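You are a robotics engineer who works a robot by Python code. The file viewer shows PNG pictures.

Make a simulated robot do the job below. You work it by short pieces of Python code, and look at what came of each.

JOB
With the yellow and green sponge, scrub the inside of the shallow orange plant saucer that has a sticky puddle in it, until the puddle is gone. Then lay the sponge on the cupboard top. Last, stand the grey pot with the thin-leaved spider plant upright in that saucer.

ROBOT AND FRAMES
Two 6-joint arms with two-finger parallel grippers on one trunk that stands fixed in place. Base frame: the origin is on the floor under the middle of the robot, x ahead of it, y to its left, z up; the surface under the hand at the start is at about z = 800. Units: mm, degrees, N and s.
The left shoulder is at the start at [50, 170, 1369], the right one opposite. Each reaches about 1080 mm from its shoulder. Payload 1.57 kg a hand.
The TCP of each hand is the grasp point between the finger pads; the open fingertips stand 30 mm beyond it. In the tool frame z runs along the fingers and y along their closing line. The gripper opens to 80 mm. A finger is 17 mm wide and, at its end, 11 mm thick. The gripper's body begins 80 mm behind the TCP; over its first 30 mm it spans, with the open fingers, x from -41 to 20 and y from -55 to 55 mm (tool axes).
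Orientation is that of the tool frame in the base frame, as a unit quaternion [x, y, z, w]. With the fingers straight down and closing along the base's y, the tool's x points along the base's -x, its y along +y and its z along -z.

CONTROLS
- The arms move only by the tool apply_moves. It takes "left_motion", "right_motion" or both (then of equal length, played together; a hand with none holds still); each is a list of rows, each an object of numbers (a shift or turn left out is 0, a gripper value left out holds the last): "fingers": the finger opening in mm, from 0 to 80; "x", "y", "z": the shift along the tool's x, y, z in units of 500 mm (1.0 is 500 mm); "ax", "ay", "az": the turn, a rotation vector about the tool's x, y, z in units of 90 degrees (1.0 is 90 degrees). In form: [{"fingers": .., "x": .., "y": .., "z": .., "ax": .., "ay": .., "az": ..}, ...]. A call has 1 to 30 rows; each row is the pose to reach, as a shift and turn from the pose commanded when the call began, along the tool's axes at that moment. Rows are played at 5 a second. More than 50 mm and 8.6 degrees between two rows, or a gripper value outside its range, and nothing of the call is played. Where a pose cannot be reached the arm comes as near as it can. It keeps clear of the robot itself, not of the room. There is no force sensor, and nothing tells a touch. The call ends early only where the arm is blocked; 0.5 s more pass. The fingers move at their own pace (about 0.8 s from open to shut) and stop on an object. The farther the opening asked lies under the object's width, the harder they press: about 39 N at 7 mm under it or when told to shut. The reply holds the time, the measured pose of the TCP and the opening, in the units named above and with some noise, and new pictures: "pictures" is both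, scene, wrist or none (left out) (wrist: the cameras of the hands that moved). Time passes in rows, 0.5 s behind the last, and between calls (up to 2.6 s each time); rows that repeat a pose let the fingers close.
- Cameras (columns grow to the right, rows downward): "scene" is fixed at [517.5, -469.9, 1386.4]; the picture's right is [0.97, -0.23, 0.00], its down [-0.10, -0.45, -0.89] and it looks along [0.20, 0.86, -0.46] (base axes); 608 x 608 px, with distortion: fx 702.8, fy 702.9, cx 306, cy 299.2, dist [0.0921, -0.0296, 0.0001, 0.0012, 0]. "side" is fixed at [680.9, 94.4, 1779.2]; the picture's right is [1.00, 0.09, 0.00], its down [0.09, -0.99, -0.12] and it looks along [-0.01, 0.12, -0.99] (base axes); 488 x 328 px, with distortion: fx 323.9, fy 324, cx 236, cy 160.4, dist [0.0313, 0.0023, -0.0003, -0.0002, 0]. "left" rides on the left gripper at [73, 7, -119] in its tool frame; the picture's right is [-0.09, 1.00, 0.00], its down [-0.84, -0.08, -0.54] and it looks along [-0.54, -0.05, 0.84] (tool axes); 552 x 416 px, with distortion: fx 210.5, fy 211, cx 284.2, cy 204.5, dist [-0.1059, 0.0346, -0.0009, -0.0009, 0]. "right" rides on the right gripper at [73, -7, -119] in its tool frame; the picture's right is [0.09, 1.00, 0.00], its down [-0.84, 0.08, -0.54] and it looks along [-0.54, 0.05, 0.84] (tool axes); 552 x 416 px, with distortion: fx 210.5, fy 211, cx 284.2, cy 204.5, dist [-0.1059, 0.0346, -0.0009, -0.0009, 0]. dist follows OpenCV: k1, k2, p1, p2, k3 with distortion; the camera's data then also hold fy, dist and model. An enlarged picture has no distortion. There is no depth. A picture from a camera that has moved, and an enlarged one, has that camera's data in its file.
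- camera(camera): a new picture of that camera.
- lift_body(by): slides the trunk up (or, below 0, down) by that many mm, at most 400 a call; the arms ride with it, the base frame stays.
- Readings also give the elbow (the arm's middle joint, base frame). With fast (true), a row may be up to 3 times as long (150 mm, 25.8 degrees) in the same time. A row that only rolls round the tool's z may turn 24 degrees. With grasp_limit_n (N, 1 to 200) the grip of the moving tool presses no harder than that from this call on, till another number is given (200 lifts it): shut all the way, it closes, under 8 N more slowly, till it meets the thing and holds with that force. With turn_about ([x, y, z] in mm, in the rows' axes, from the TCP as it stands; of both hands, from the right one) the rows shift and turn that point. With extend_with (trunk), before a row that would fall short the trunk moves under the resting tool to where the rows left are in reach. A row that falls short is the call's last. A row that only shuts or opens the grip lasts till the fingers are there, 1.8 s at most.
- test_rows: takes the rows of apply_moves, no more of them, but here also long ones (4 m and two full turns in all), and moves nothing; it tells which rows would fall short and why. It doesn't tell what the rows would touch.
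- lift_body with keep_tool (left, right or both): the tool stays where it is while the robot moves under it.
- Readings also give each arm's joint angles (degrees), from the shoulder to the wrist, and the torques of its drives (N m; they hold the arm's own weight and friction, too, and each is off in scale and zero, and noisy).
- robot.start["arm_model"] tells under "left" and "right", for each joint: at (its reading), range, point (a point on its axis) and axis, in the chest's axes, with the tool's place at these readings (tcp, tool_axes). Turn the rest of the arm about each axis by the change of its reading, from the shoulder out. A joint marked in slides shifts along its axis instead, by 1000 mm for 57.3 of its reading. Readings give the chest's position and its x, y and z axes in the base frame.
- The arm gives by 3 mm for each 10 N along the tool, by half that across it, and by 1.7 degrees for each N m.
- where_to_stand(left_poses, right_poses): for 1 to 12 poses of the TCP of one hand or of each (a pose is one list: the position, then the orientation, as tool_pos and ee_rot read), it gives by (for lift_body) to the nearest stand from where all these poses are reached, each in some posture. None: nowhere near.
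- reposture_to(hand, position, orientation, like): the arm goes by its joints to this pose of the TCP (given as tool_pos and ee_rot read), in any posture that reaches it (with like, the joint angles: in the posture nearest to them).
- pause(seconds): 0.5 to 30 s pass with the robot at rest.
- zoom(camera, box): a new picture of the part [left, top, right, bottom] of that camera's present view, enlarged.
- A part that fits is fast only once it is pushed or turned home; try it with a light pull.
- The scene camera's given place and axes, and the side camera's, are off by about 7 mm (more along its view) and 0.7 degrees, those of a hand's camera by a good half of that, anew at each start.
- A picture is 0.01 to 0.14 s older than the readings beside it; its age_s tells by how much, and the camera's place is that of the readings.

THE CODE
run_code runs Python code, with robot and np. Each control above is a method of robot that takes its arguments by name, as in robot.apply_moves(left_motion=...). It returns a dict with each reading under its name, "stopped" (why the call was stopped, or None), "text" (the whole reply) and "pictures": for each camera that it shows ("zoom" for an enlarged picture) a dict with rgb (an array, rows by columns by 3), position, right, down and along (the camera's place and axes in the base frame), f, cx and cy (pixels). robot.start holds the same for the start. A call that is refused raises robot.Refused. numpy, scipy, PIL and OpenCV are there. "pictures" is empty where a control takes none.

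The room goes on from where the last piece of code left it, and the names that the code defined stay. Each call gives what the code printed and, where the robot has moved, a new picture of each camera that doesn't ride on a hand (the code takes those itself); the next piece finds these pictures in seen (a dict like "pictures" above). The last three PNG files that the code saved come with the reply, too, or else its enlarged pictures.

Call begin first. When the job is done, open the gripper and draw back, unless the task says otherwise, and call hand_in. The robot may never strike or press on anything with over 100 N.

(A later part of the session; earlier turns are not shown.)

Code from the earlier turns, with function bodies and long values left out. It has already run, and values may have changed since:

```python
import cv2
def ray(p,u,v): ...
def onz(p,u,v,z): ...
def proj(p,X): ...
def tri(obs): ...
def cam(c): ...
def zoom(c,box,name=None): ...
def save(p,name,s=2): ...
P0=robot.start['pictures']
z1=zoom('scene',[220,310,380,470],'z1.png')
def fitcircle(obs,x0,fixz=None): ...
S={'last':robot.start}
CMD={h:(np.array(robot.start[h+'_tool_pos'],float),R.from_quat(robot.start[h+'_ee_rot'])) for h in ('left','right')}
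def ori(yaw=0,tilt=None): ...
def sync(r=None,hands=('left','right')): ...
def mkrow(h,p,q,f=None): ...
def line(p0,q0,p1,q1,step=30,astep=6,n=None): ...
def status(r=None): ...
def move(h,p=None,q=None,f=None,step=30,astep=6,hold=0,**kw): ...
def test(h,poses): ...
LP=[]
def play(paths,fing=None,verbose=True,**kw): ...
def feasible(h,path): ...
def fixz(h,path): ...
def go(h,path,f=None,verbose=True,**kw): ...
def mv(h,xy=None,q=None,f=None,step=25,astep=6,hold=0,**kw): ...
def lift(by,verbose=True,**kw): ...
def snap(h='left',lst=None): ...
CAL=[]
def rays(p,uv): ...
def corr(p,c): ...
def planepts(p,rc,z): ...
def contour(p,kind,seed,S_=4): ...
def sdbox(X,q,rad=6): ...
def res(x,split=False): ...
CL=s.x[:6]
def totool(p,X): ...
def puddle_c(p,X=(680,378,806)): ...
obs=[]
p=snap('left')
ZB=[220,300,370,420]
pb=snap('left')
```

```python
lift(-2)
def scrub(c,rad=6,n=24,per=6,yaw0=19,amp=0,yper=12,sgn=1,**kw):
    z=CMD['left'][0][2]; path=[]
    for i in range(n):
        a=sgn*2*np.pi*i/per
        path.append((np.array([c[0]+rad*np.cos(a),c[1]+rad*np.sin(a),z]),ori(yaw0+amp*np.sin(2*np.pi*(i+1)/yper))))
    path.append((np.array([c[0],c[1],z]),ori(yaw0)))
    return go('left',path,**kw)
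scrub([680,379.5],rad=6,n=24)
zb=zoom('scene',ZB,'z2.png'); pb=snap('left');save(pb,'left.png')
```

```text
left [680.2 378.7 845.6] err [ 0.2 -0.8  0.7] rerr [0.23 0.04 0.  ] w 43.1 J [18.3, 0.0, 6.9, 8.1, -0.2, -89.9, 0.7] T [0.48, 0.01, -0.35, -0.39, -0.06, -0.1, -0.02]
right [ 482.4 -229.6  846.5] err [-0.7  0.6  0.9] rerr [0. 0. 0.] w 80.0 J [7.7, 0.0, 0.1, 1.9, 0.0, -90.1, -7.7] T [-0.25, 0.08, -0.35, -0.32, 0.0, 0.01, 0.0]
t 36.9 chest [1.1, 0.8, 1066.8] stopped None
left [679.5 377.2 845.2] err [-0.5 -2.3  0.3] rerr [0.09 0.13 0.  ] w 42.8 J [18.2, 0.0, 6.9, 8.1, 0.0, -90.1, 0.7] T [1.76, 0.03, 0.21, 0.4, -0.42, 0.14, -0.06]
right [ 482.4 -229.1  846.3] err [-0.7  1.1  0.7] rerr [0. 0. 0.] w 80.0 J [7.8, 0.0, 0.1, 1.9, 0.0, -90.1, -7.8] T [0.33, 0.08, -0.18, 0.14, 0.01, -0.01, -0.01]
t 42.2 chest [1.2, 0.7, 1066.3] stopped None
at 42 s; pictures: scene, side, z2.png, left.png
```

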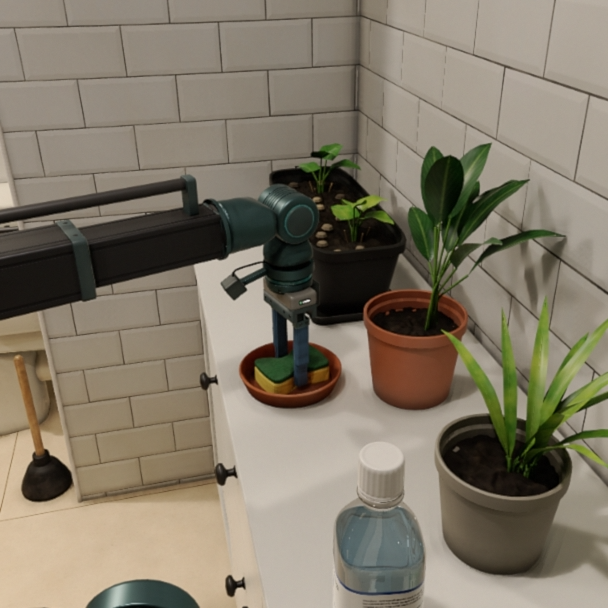

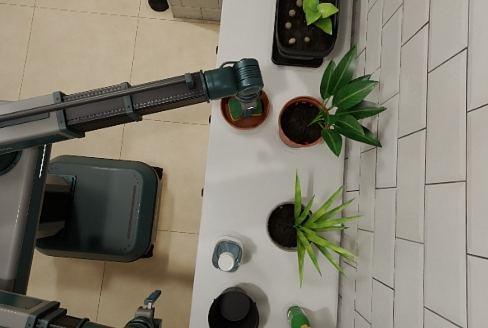

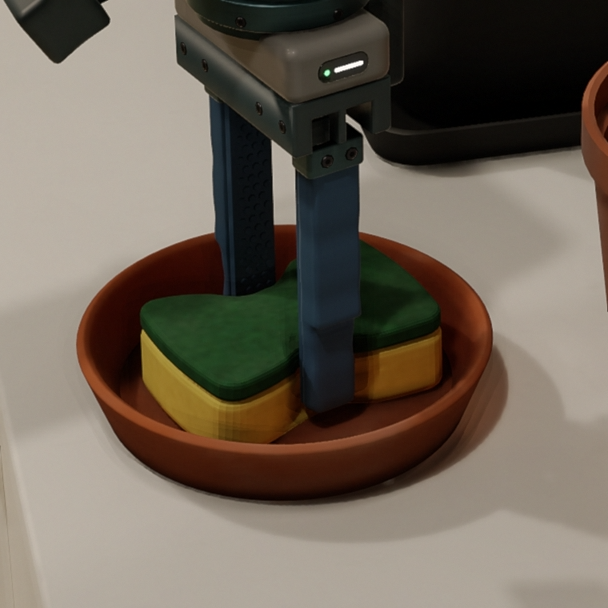

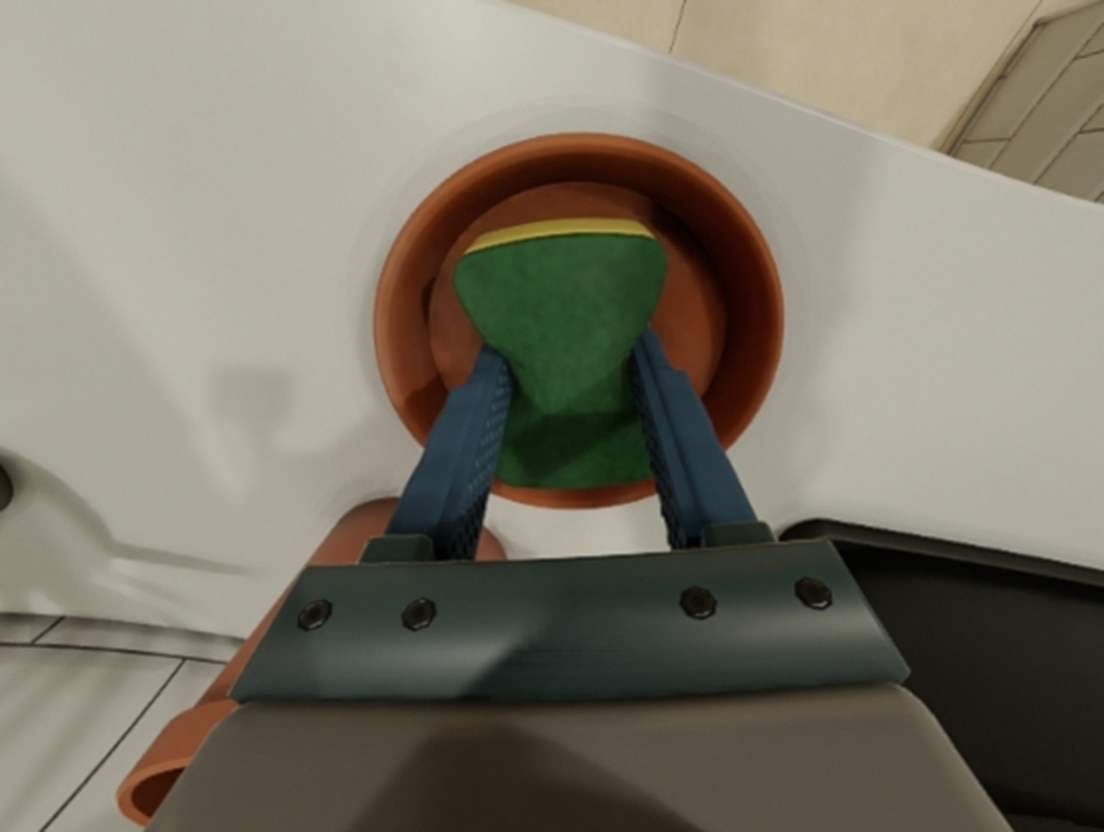

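```python
scrub([680,379.5],rad=9,n=24,amp=10)
zoom('scene',ZB,'z1.png')
lift(60)
mv('left',[670,270],hold=1)
zb=zoom('scene',[235,325,345,415],'z2.png'); pb=snap('left');save(pb,'left.png')
```

```text
left [680.9 375.7 844.8] err [ 0.9 -3.8 -0.1] rerr [-0.17  0.32  0.  ] w 42.8 J [18.2, 0.0, 7.0, 8.1, 0.0, -90.2, 0.9] T [1.86, 0.0, -0.03, -0.06, -0.55, 0.13, -0.07]
right [ 482.5 -229.1  846.3] err [-0.6  1.1  0.7] rerr [0. 0. 0.] w 80.0 J [7.8, 0.0, 0.1, 1.9, 0.0, -90.1, -7.8] T [0.05, 0.08, 0.01, 0.17, 0.01, -0.01, -0.01]
t 47.6 chest [1.2, 0.7, 1066.3] stopped None
left [679.4 378.6 907.7] err [-0.6 -0.9  2.8] rerr [0.19 0.26 0.23] w 42.7 J [18.3, 0.0, 7.0, 8.1, -0.1, -90.2, 0.9] T [-0.48, -0.01, 0.39, -0.13, -0.1, -0.03, 0.02]
right [ 482.  -227.2  907. ] err [-1.1  3.   1.4] rerr [0. 0. 0.] w 80.0 J [7.8, 0.0, 0.1, 1.9, 0.0, -90.1, -7.8] T [0.6, 0.08, 0.1, -0.14, 0.02, 0.02, -0.05]
t 48.6 chest [1.8, 0.7, 1125.7] stopped None
left [671.  271.4 905.6] err [1.  1.4 0.7] rerr [0.28 0.4  0.23] w 42.7 J [9.1, 0.0, 6.0, 7.1, -0.3, -90.1, 10.0] T [0.24, 0.01, 0.4, 0.27, 0.08, -0.07, -0.01]
right [ 482.9 -229.5  904.7] err [-0.2  0.7 -0.9] rerr [0. 0. 0.] w 80.0 J [7.8, 0.0, 0.1, 1.9, 0.0, -90.1, -7.8] T [0.35, 0.09, -0.13, -0.15, 0.05, -0.01, -0.03]
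t 50.1 chest [2.4, -0.1, 1125.8] stopped None
at 50 s; pictures: scene, side, z1.png, z2.png, left.png
```

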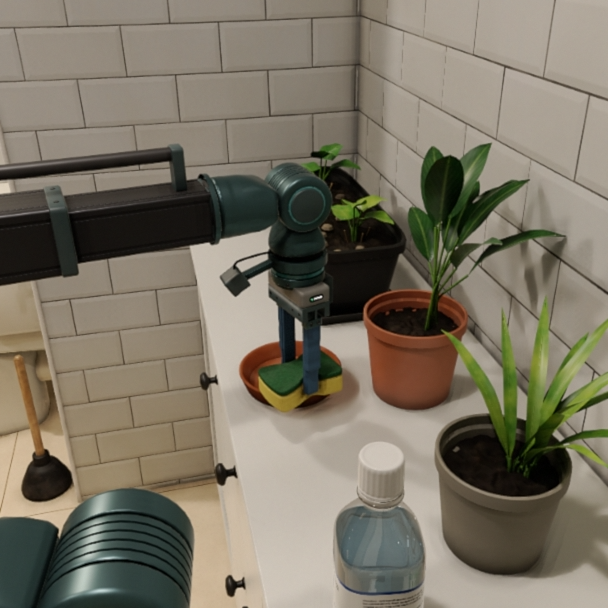

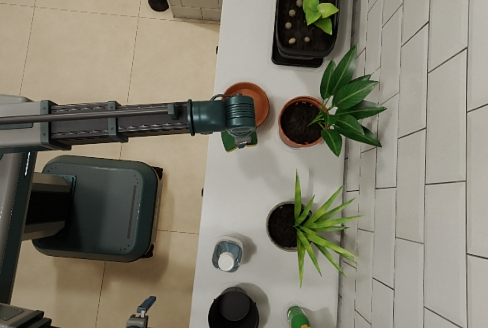

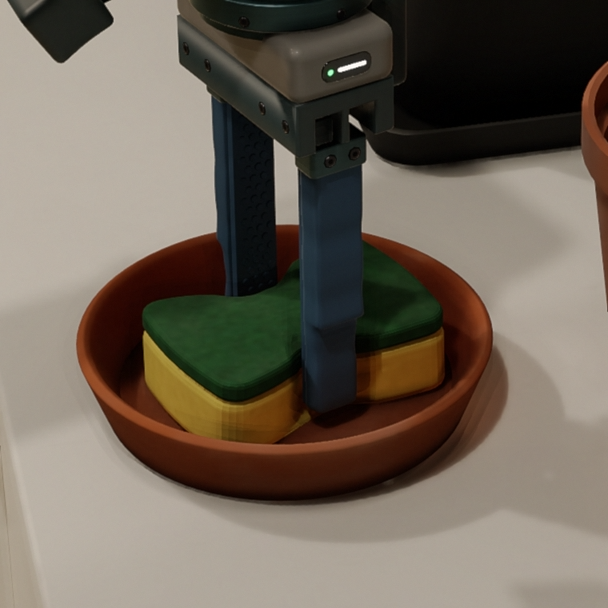

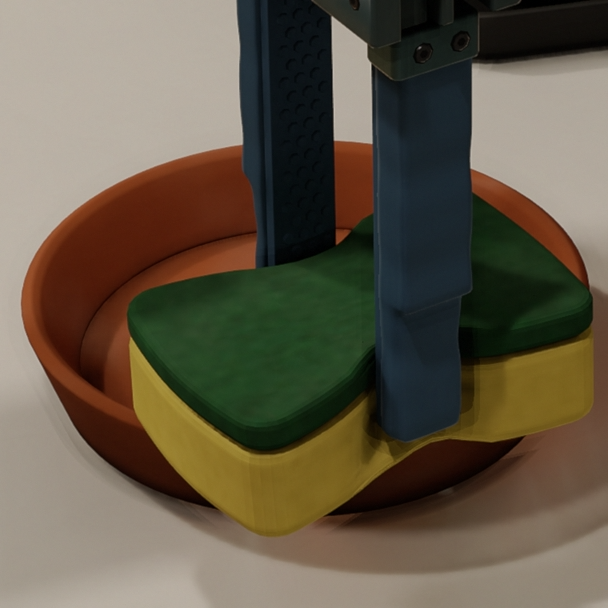

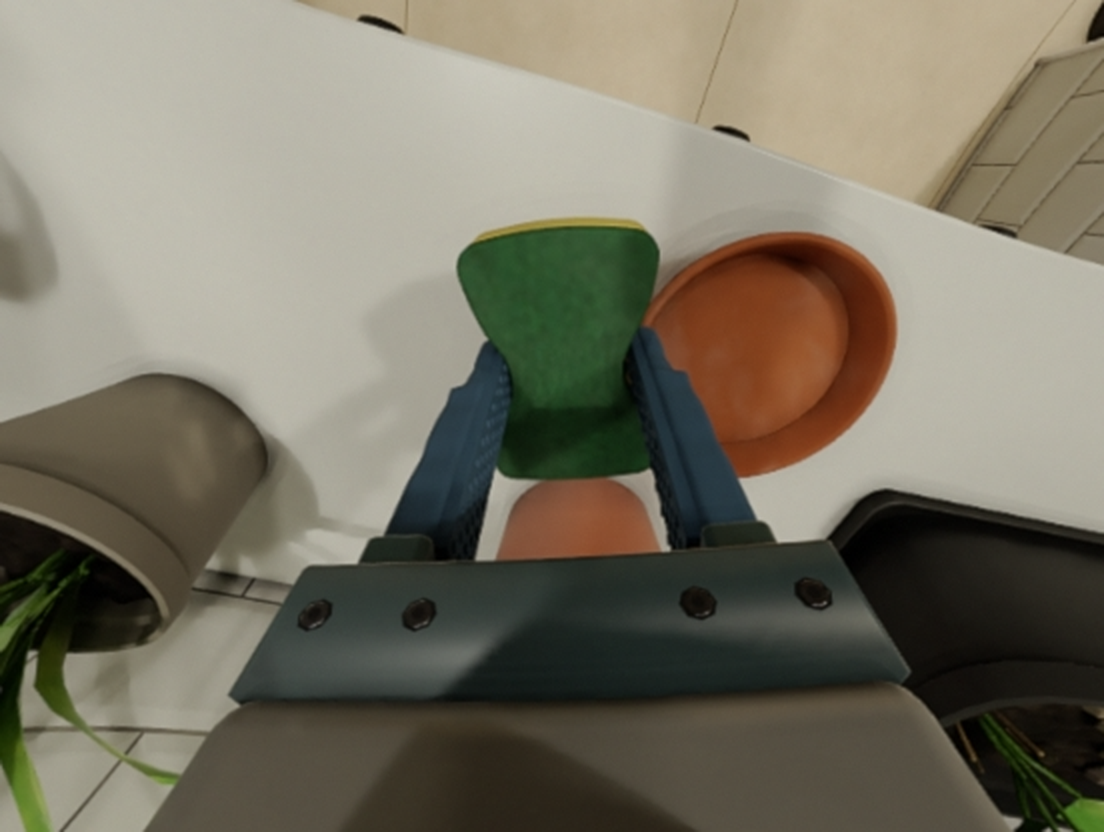

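```python
zoom('left',[320,110,460,240],'z1.png')
mv('left',[610,330],hold=1)
zoom('left',[270,150,420,280],'z3.png')
zb=zoom('scene',[235,325,345,415],'z2.png')
```

```text
left [612.1 330.  904.4] err [ 2.1  0.  -0.5] rerr [0.08 0.24 0.11] w 42.7 J [15.9, 0.0, 4.7, 5.8, -0.1, -90.1, 3.2] T [-0.33, -0.01, -0.5, -0.55, -0.09, -0.13, 0.03]
right [ 482.8 -229.3  904.8] err [-0.3  0.9 -0.8] rerr [0. 0. 0.] w 80.0 J [7.8, 0.0, 0.1, 1.9, 0.0, -90.1, -7.8] T [-0.06, 0.08, -0.2, -0.39, -0.02, 0.03, -0.01]
t 51.2 chest [2.3, 0.2, 1125.8] stopped None
at 51 s; pictures: scene, side, z1.png, z3.png, z2.png
```

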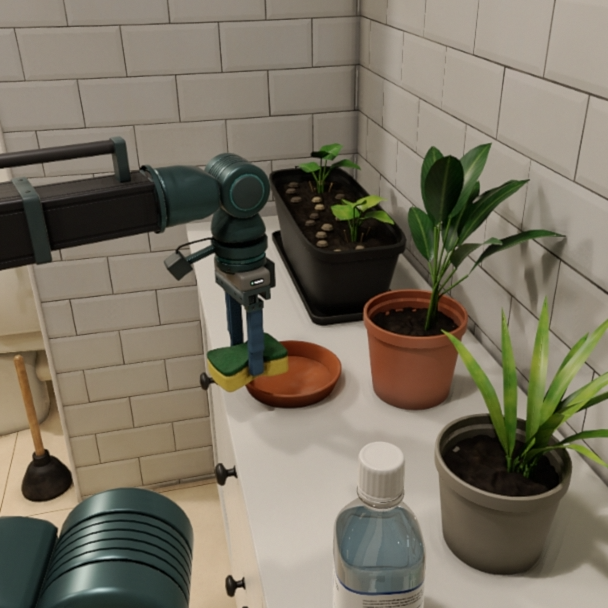

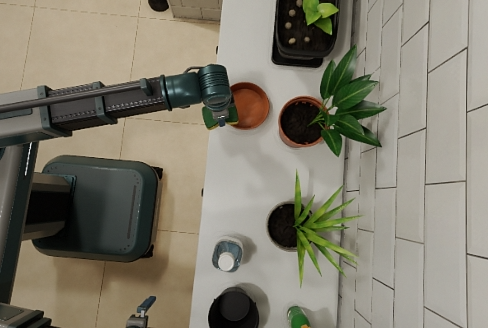

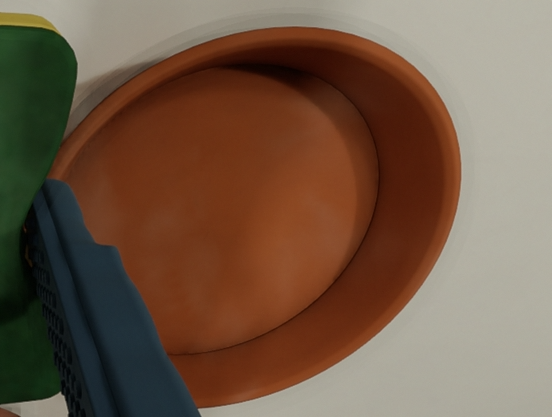

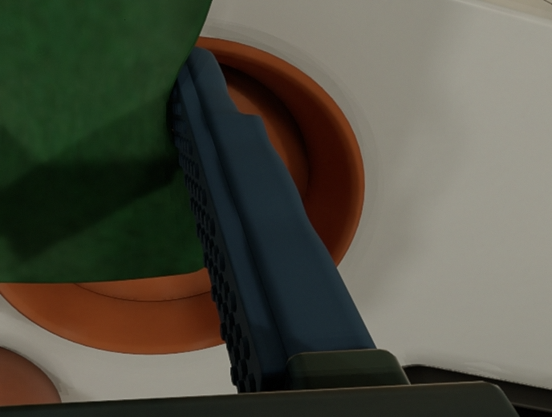

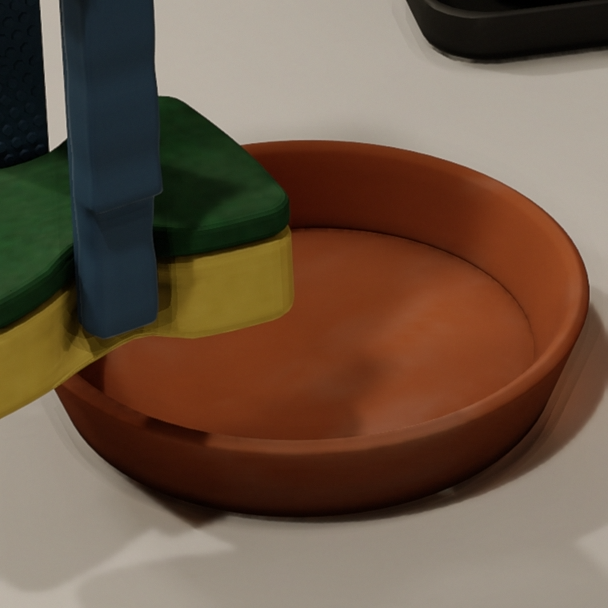

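```python
mv('left',[680,379.5],ori(-25),hold=1,verbose=False)
lift(-52,verbose=False); lift(-8)
scrub([680,379.5],rad=8,n=24,yaw0=-25,amp=10,sgn=-1,verbose=False)
z=CMD['left'][0][2]
path=[(np.array([680+7*np.cos(2*np.pi*i/6),379.5+7*np.sin(2*np.pi*i/6),z]),ori(-25+ 90*(i+1)/24)) for i in range(24)]
go('left',path,verbose=False)
scrub([680,379.5],rad=8,n=18,yaw0=65,amp=0,sgn=1)
zoom('scene',ZB,'z1.png')
lift(60,verbose=False)
mv('left',[680,379.5],ori(19),verbose=False)
mv('left',[674,190],ori(19),hold=1)
zb=zoom('scene',[235,325,345,415],'z2.png'); pb=snap('left');save(pb,'left.png')
```

```text
left [679.8 377.8 846.1] err [-0.2 -1.7  1.2] rerr [ 0.11 -0.02  0.18] w 43.0 J [18.2, 0.0, 7.0, 8.0, -0.1, -89.9, -43.0] T [-0.67, -0.01, -1.05, -1.08, 0.07, -0.18, 0.01]
right [ 482.4 -228.9  846.7] err [-0.7  1.3  1.1] rerr [0. 0. 0.] w 80.0 J [7.8, 0.0, 0.1, 1.9, 0.0, -90.1, -7.8] T [-0.2, 0.08, -0.26, -0.23, 0.0, 0.0, 0.02]
t 55.1 chest [2.0, 0.1, 1066.1] stopped None
left [681.  375.5 845.3] err [ 1.  -4.   0.4] rerr [ 0.    0.   -0.32] w 42.9 J [18.1, 0.0, 7.1, 7.9, 0.0, -90.0, 46.6] T [1.78, -0.01, 0.05, -0.03, -0.44, 0.14, -0.05]
right [ 482.9 -228.4  844.8] err [-0.2  1.8 -0.8] rerr [0. 0. 0.] w 80.0 J [7.8, 0.0, 0.1, 1.9, 0.0, -90.1, -7.8] T [-0.31, 0.09, 0.08, 0.05, 0.0, 0.0, 0.01]
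t 69.9 chest [2.1, -0.2, 1065.6] stopped None
left [674.3 187.  905.9] err [ 0.3 -3.   1. ] rerr [0.11 0.02 0.11] w 42.9 J [1.6, 0.0, 6.0, 6.8, -0.1, -90.0, 17.5] T [0.53, -0.02, -0.18, 0.01, 0.08, -0.05, -0.05]
right [ 482.9 -228.1  905.4] err [-0.2  2.1 -0.2] rerr [0. 0. 0.] w 80.0 J [7.8, 0.0, 0.1, 1.9, 0.0, -90.1, -7.8] T [0.28, 0.09, -0.05, -0.39, 0.05, -0.01, -0.04]
t 75.1 chest [0.3, 0.2, 1126.4] stopped None
at 75 s; pictures: scene, side, z1.png, z2.png, left.png
```

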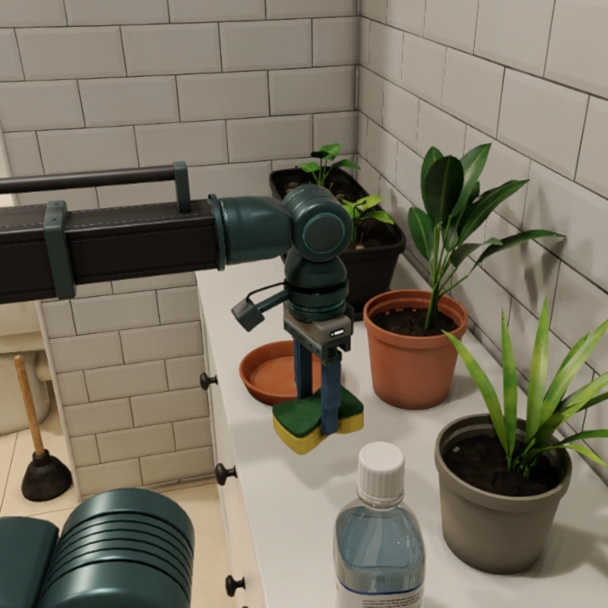

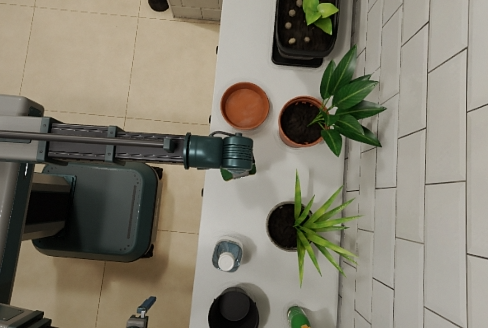

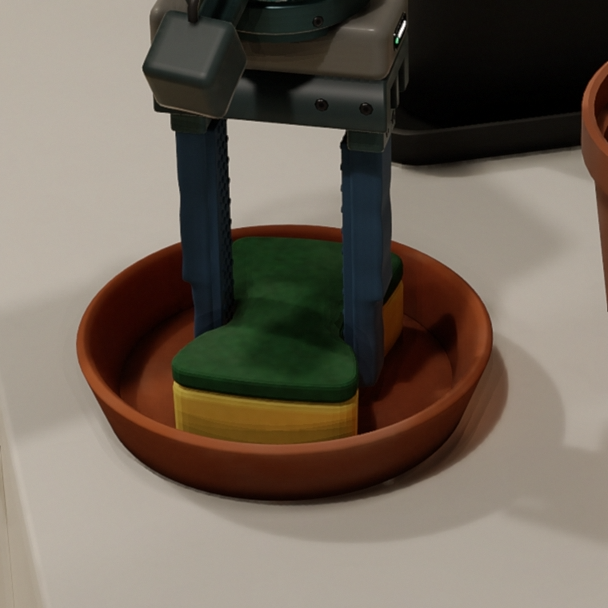

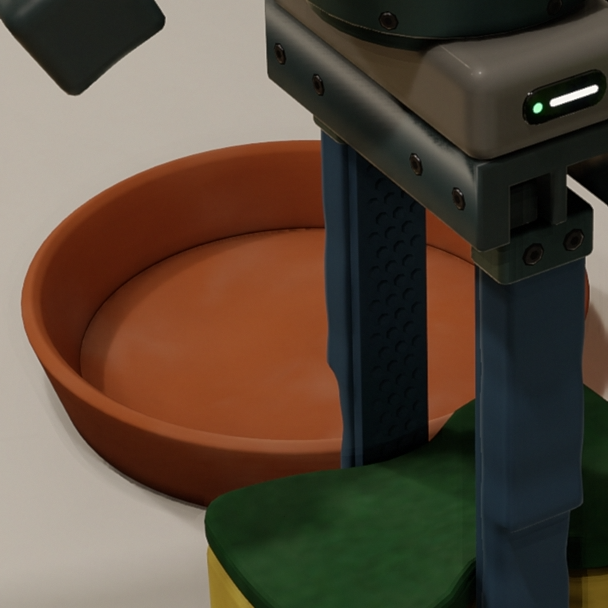

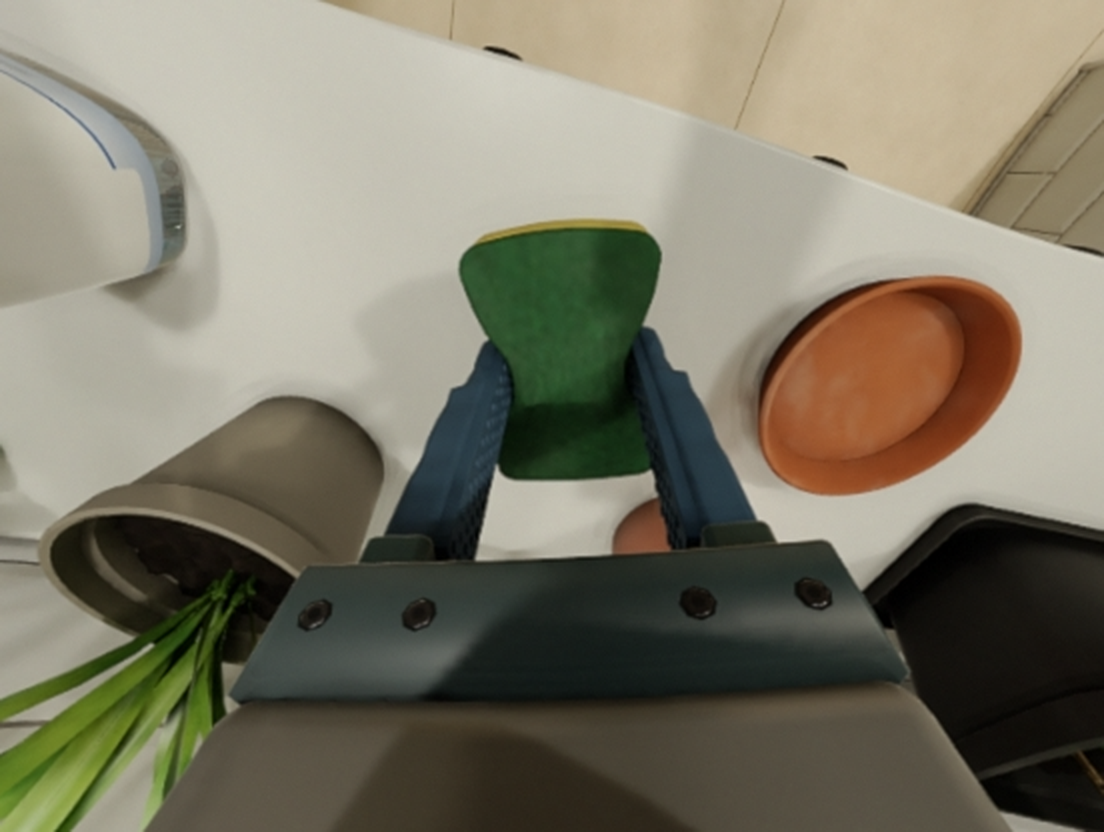

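```python
zoom('left',[370,130,520,255],'z1.png')
zoom('side',[205,78,287,133],'z2.png')
```

```text
at 75 s; pictures: z1.png, z2.png
```

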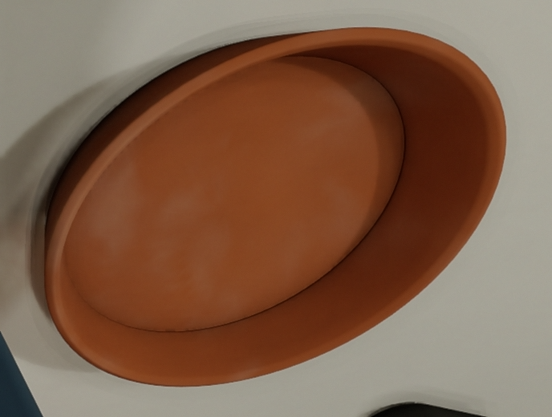

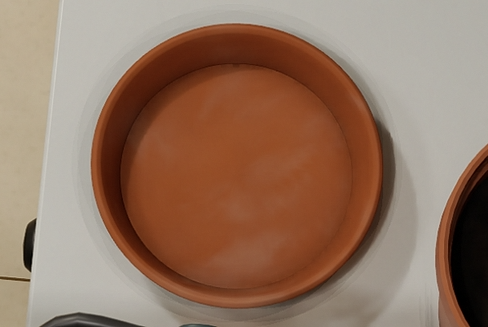

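```python
mv('left',[672,162],ori(19),hold=1,verbose=False)
lift(-55,verbose=False); lift(-8)
mv('left',f=60,hold=2,verbose=False)
mv('left',f=80,hold=3)
zoom('scene',[240,360,420,540],'z1.png')
lift(200)
pb=snap('left');save(pb,'left.png')
```

```text
left [672.5 159.9 842.2] err [ 0.5 -2.1  0.3] rerr [-0.13  0.09  0.11] w 42.9 J [-0.9, 0.0, 6.0, 6.7, 0.1, -90.0, 20.0] T [-0.24, 0.03, 0.48, 0.18, 0.02, -0.03, 0.0]
right [ 484.  -230.1  842.1] err [ 0.9  0.1 -0.5] rerr [0. 0. 0.] w 80.0 J [7.8, 0.0, 0.1, 1.9, 0.0, -90.1, -7.9] T [0.16, 0.09, 0.03, 0.11, 0.0, 0.01, -0.02]
t 77.6 chest [2.0, -0.9, 1063.0] stopped None
left [672.3 159.8 842.5] err [ 0.3 -2.2  0.6] rerr [-0.15  0.21  0.  ] w 79.8 J [-0.9, 0.0, 6.0, 6.7, 0.0, -90.2, 20.1] T [-0.03, 0.03, 0.0, 0.16, 0.01, -0.03, -0.01]
right [ 484.  -230.1  842.4] err [ 0.9  0.1 -0.2] rerr [0. 0. 0.] w 80.0 J [7.8, 0.0, 0.1, 1.9, 0.0, -90.1, -7.9] T [0.15, 0.09, -0.41, 0.15, 0.0, -0.01, -0.03]
t 80.1 chest [2.0, -0.9, 1063.2] stopped None
left [ 672.1  159.1 1042.2] err [ 0.1 -2.9  0.3] rerr [-0.15  0.21  0.  ] w 79.8 J [-0.9, 0.0, 6.0, 6.7, 0.0, -90.2, 20.1] T [-0.04, 0.04, 0.35, 0.09, 0.01, -0.03, -0.01]
right [ 483.9 -229.9 1043.7] err [0.8 0.3 1.1] rerr [0. 0. 0.] w 80.0 J [7.8, 0.0, 0.2, 1.9, 0.0, -90.1, -7.8] T [-0.21, 0.08, -0.46, -0.41, 0.0, 0.01, 0.0]
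t 82.9 chest [1.1, 0.0, 1262.7] stopped None
at 83 s; pictures: scene, side, z1.png, left.png
```

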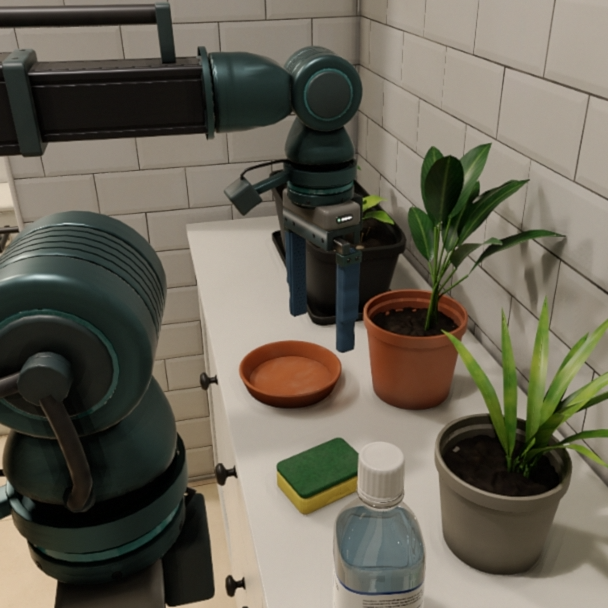

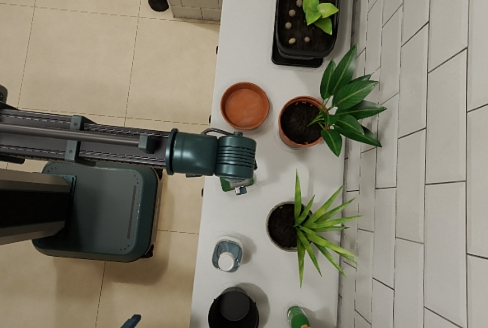

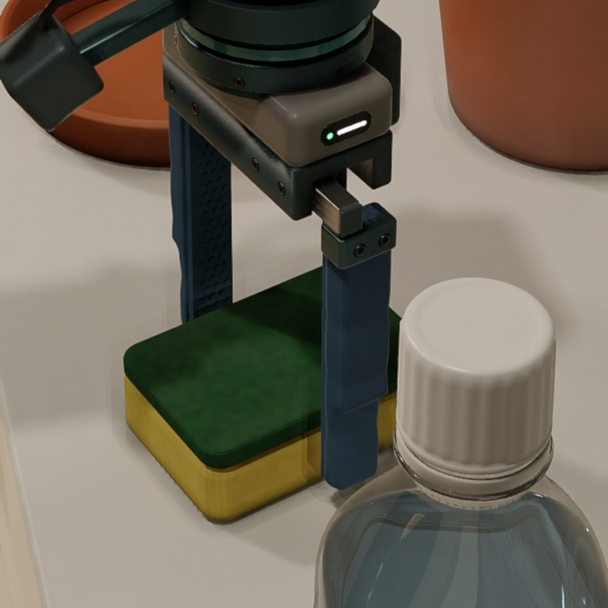

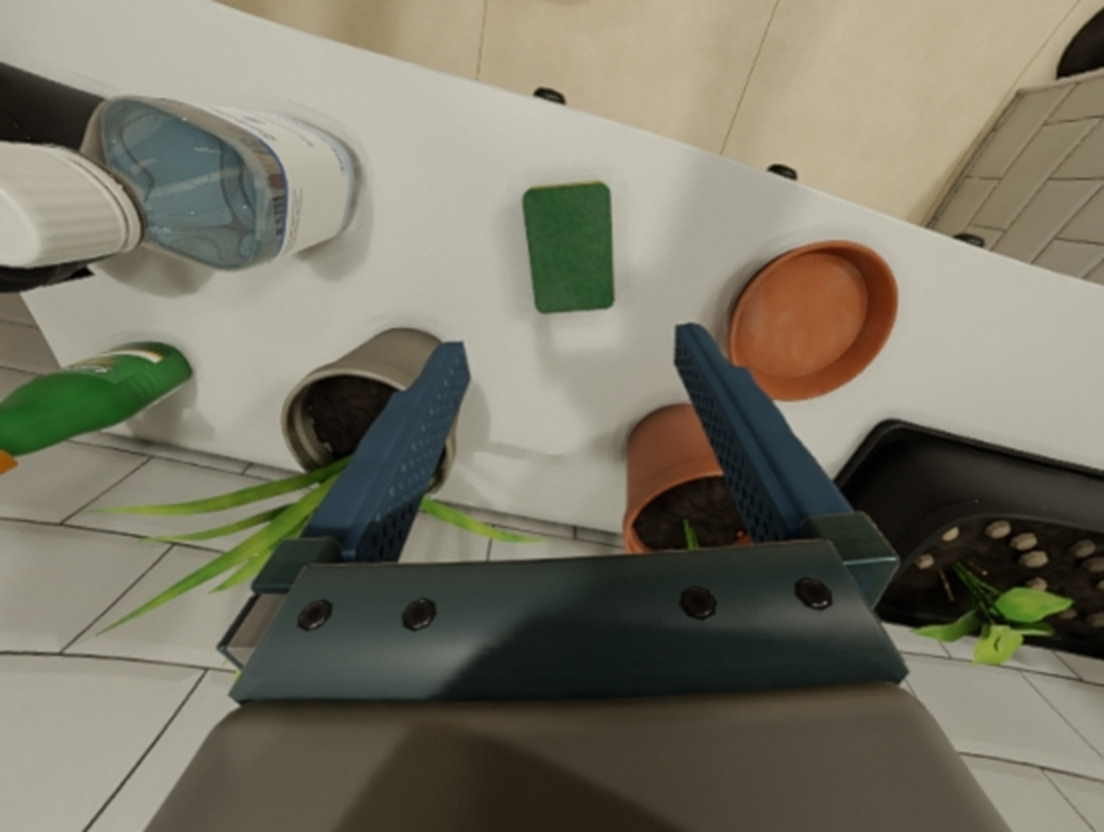

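```python
lift(100,verbose=False)
mv('left',[740,40],ori(0),hold=1)
PA=snap('left'); save(PA,'left.png')
ZA=zoom('left',[200,80,380,260],'z1.png')
ZS=zoom('scene',[410,280,608,600],'z2.png')
```

```text
left [ 739.4   35.9 1141.1] err [-0.6 -4.1 -0.8] rerr [0.   0.11 0.  ] w 79.8 J [-11.0, 0.0, 8.2, 9.0, 0.0, -89.9, 11.1] T [0.18, 0.03, 0.33, 0.25, 0.08, 0.05, 0.04]
right [ 482.2 -229.7 1143. ] err [-0.9  0.5  0.4] rerr [0. 0. 0.] w 80.0 J [7.8, 0.0, 0.1, 1.9, 0.0, -90.0, -7.8] T [0.27, 0.09, 0.19, -0.21, 0.01, 0.0, -0.01]
t 86.2 chest [1.5, 1.0, 1361.8] stopped None
at 86 s; pictures: scene, side, left.png, z1.png, z2.png
```

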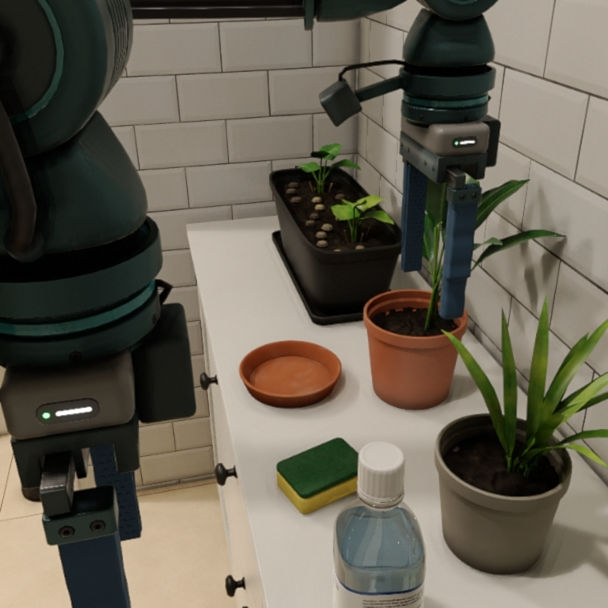

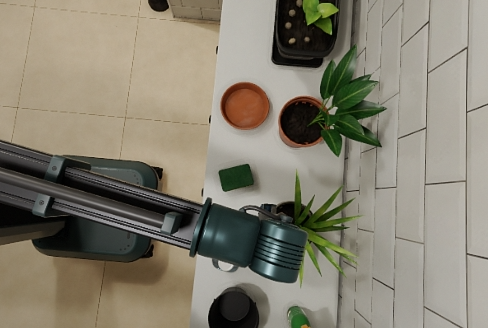

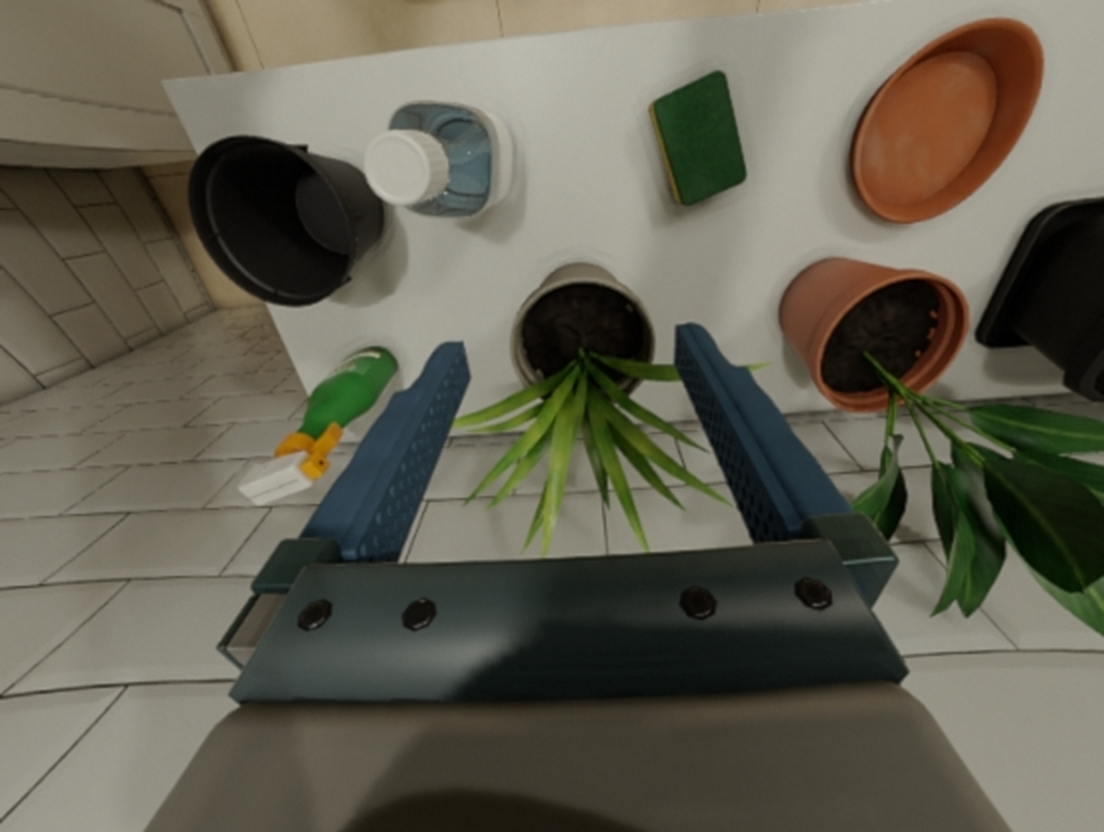

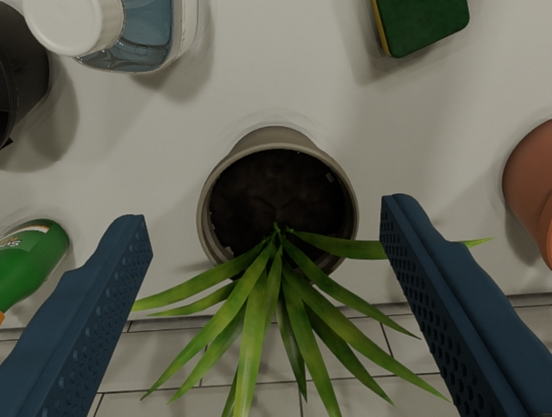

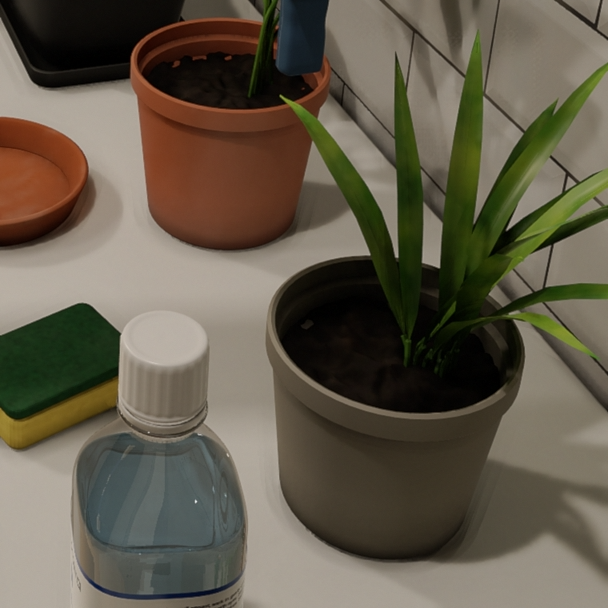

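```python
def avgsync(h='left',n=4):
    ps=[];qs=[]
    for i in range(n):
        r=robot.pause(seconds=0.5); ps.append(r[h+'_tool_pos']); qs.append(r[h+'_ee_rot'])
    S['last']=r
    print('was',CMD[h][0],'now',np.mean(ps,0),np.std(ps,0))
    CMD[h]=(np.mean(ps,0),CMD[h][1])
avgsync()
mv('left',[700,190],ori(-55),hold=1,verbose=False)
PB=snap('left'); c=proj(corr(PB,CL),[797,30,880])[0]; print(c)
ZB2=zoom('left',[int(c[0]-70),int(c[1]-55),int(c[0]+70),int(c[1]+50)],'z1.png')
lift(-130,verbose=False)
PC=snap('left'); c=proj(corr(PC,CL),[797,30,880])[0]; print(c)
save(PC,'left.png')
mv('left',[770,160],ori(-75),hold=1)
PD=snap('left'); c=proj(corr(PD,CL),[797,30,880])[0]; print(c)
ZD=zoom('left',[int(c[0]-80),int(c[1]-60),int(c[0]+80),int(c[1]+60)],'z2.png')
```

```text
was [ 740.    40.  1141.9] now [ 739.7    35.77 1141.03] [0.   0.04 0.04]
[285.75 207.89]
[286.27 251.41]
left [ 771.3  163.5 1011.4] err [1.3  3.5  0.37] rerr [-0.13  0.39 -0.05] w 79.8 J [-0.5, 0.0, 8.8, 9.5, 0.1, -90.3, -74.5] T [-0.13, 0.06, -0.29, -0.52, 0.02, 0.06, 0.03]
right [ 482.4 -230.  1012.7] err [-0.7  0.2  0.1] rerr [0. 0. 0.] w 80.0 J [7.8, 0.0, 0.1, 1.9, 0.0, -90.0, -7.8] T [0.15, 0.08, 0.1, 0.13, 0.0, -0.01, -0.02]
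t 94.1 chest [1.7, -0.1, 1232.9] stopped None
[287.22 227.34]
at 94 s; pictures: scene, side, z1.png, left.png, z2.png
```

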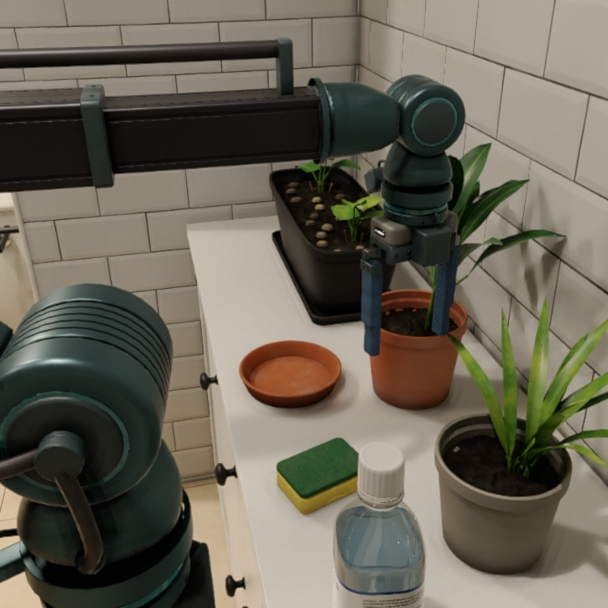

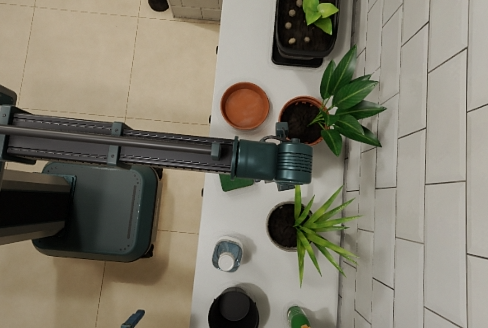

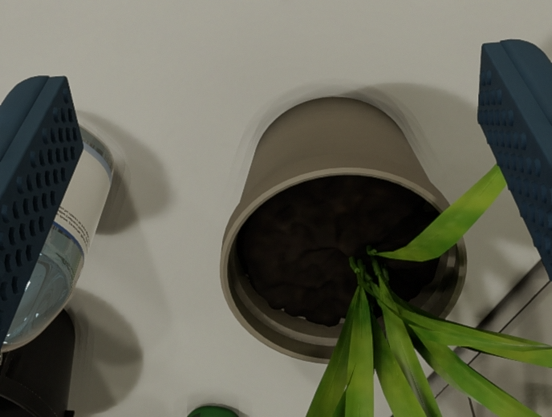

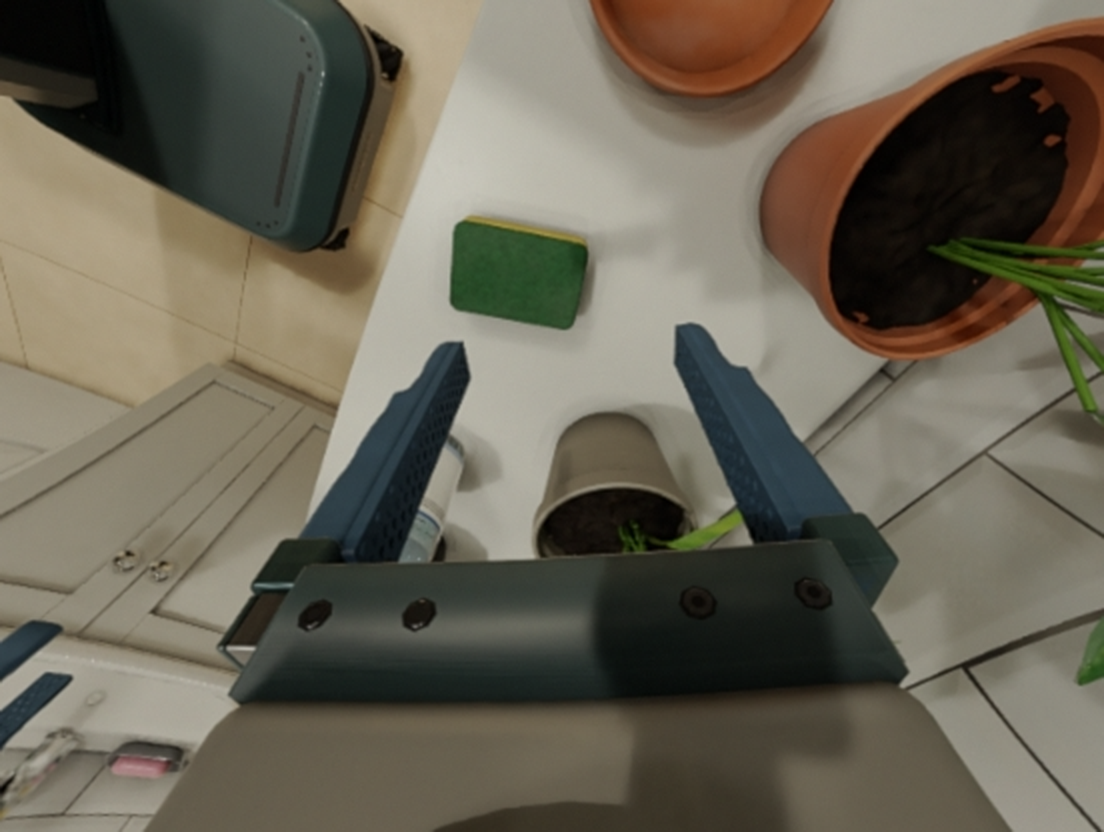

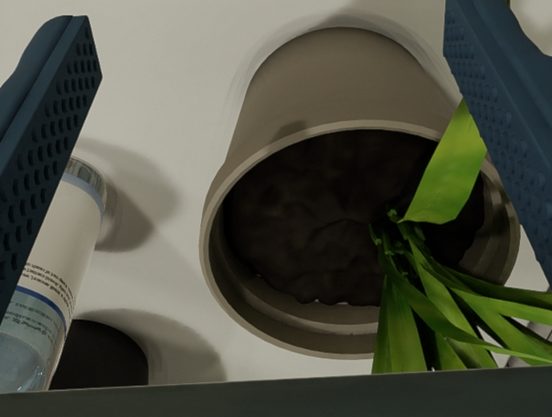

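```python
mv('left',[700,175],ori(-75),hold=1,verbose=False)
ZS2=zoom('scene',[425,390,590,585],'z2.png')
rimL=[(ZA,[(197,215),(277,143),(358,215),(220,168),(335,168),(208,255),(350,250)]),
      (ZB2,[(220,272),(340,168),(467,270),(260,192),(420,188),(250,333),(310,361)]),
      (ZD,[(199,250),(360,120),(521,240),(250,157),(430,128),(250,330),(340,359)])]
rimS=[(ZS,[(267,320),(350,256),(525,355),(420,420),(300,378),(490,405),(295,275)])]
baseL=[(ZA,[(272,127),(240,139),(305,136)]),(ZB2,[(333,97),(280,116),(385,114)]),(ZD,[(335,27),(275,52),(400,45)])]
baseS=[(ZS,[(390,559),(320,539),(450,541)])]
sauS=[(z1,[(72,228),(266,116),(462,220),(270,331),(140,146),(400,143)])]
cL=lambda o:[(corr(p,CL),pts) for p,pts in o]
print('rim L',fitcircle(cL(rimL),[797,30,910,62]))
print('rim Lraw',fitcircle(rimL,[797,30,910,62]))
print('base L',fitcircle(cL(baseL),[797,30,800,45],fixz=800))
print('base S',fitcircle(baseS,[797,30,800,45],fixz=800))
for z in (905,910,915): print('rim S',z,fitcircle(rimS,[797,30,910,62],fixz=z))
print('sau S',fitcircle(sauS,[680,380,826,73],fixz=828))
print('stem',tri([(corr(ZA,CL),276,226),(corr(ZB2,CL),354,260),(corr(ZD,CL),372,228)]))
print('bottle cap',tri([(corr(PA,CL),396/2,167/2),(corr(LP[0],CL),197/2,183/2),(corr(P0['left'],CL),95/2,68/2)]), tri([(corr(PA,CL),396/2,167/2),(P0['scene'],381,456),(P0['side'],226,262)]))
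```

```text
rim L (array([830.48,  40.06, 916.24,  65.54]), np.float64(0.92))
rim Lraw (array([829.68,  40.62, 911.3 ,  66.15]), np.float64(0.83))
base L (array([831.47,  39.03, 800.55,  50.07]), np.float64(0.7))
base S (array([842.78,  44.76, 800.  ,  54.81]), np.float64(0.0))
rim S 905 (array([846.32,  50.44, 949.71,  67.7 ]), np.float64(0.62))
rim S 910 (array([842.9 ,  45.03, 910.  ,  66.99]), np.float64(0.61))
rim S 915 (array([839.49,  39.63, 910.  ,  66.29]), np.float64(0.61))
sau S (array([ 690.66,  376.59, -311.94,   74.67]), np.float64(0.58))
stem (array([839.67,  39.04, 897.23]), [0.7, 1.0, 1.6])
bottle cap (array([ 669.06,  -51.31, 1018.86]), [1.7, 2.2, 1.4]) (array([ 672.08,  -50.2 , 1015.47]), [2.8, 4.0, 2.1])
at 95 s; pictures: scene, side, z2.png
```

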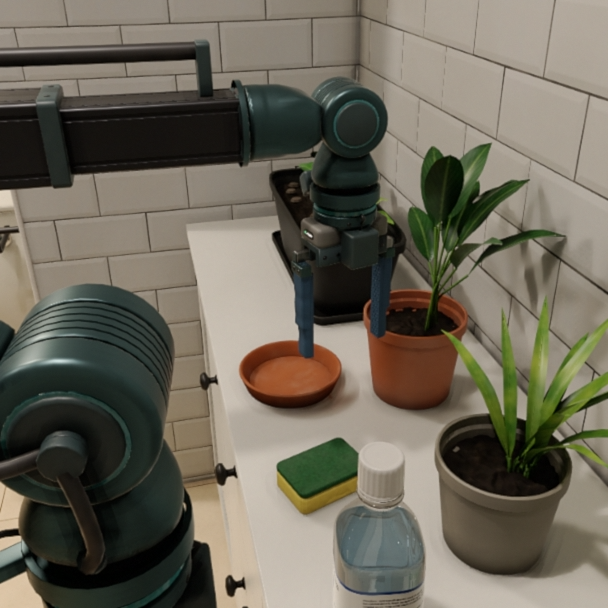

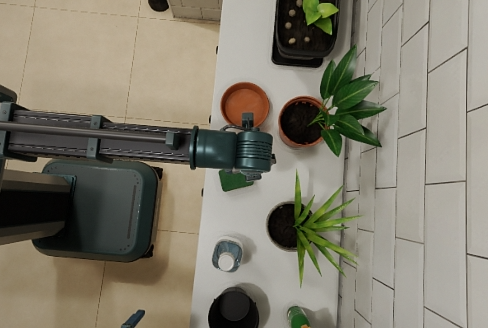

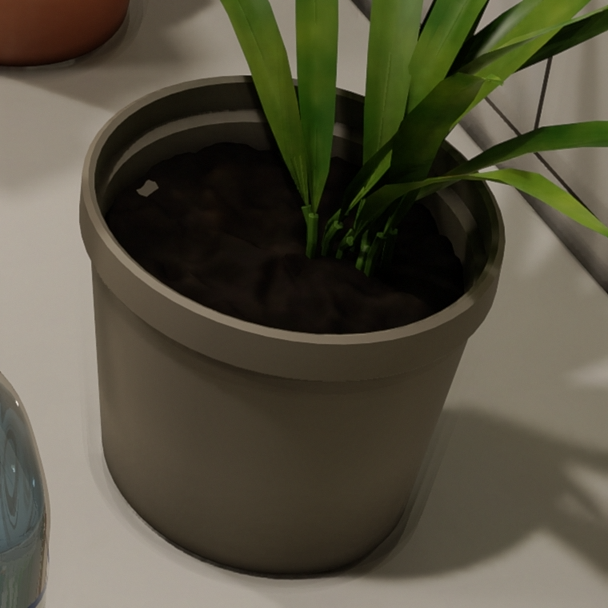

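```python
avgsync(n=2)
mv('left',[715,120],ori(-90),f=40,verbose=False)
mv('left',[765,40],ori(-90),hold=1)
lift(-55)
PE=snap('left'); save(PE,'left.png')
ZE=zoom('left',[220,130,420,280],'z1.png')
ZS3=zoom('scene',[395,350,545,500],'z2.png')
```

```text
was [ 700.    175.   1011.03] now [ 701.6   176.45 1011.9 ] [0.   0.05 0.  ]
left [ 763.2   38.2 1012.2] err [-1.8 -1.8  0.3] rerr [ 0.24  0.24 -0.16] w 39.9 J [-10.5, 0.0, 9.0, 9.6, -0.1, -90.0, -79.7] T [0.35, 0.0, 0.0, -0.19, 0.08, 0.09, -0.06]
right [ 482.4 -230.1 1012.7] err [-0.7  0.1  0.1] rerr [0. 0. 0.] w 80.0 J [7.8, 0.0, 0.1, 1.9, 0.0, -90.0, -7.8] T [0.45, 0.09, -0.36, -0.18, 0.01, 0.0, -0.02]
t 98.8 chest [1.6, -0.3, 1232.9] stopped None
left [761.4  38.1 957.5] err [-3.6 -1.9  0.6] rerr [ 0.08 -0.08 -0.16] w 39.9 J [-10.5, 0.0, 8.9, 9.6, -0.1, -90.0, -79.7] T [-0.06, 0.02, 0.21, 0.19, -0.02, -0.02, -0.02]
right [ 483.5 -229.4  957. ] err [ 0.4  0.8 -0.6] rerr [0. 0. 0.] w 80.0 J [7.8, 0.0, 0.1, 1.9, 0.0, -90.0, -7.8] T [0.18, 0.09, -0.22, -0.23, 0.0, -0.02, -0.02]
t 100.0 chest [0.7, 0.2, 1176.9] stopped None
at 100 s; pictures: scene, side, left.png, z1.png, z2.png
```

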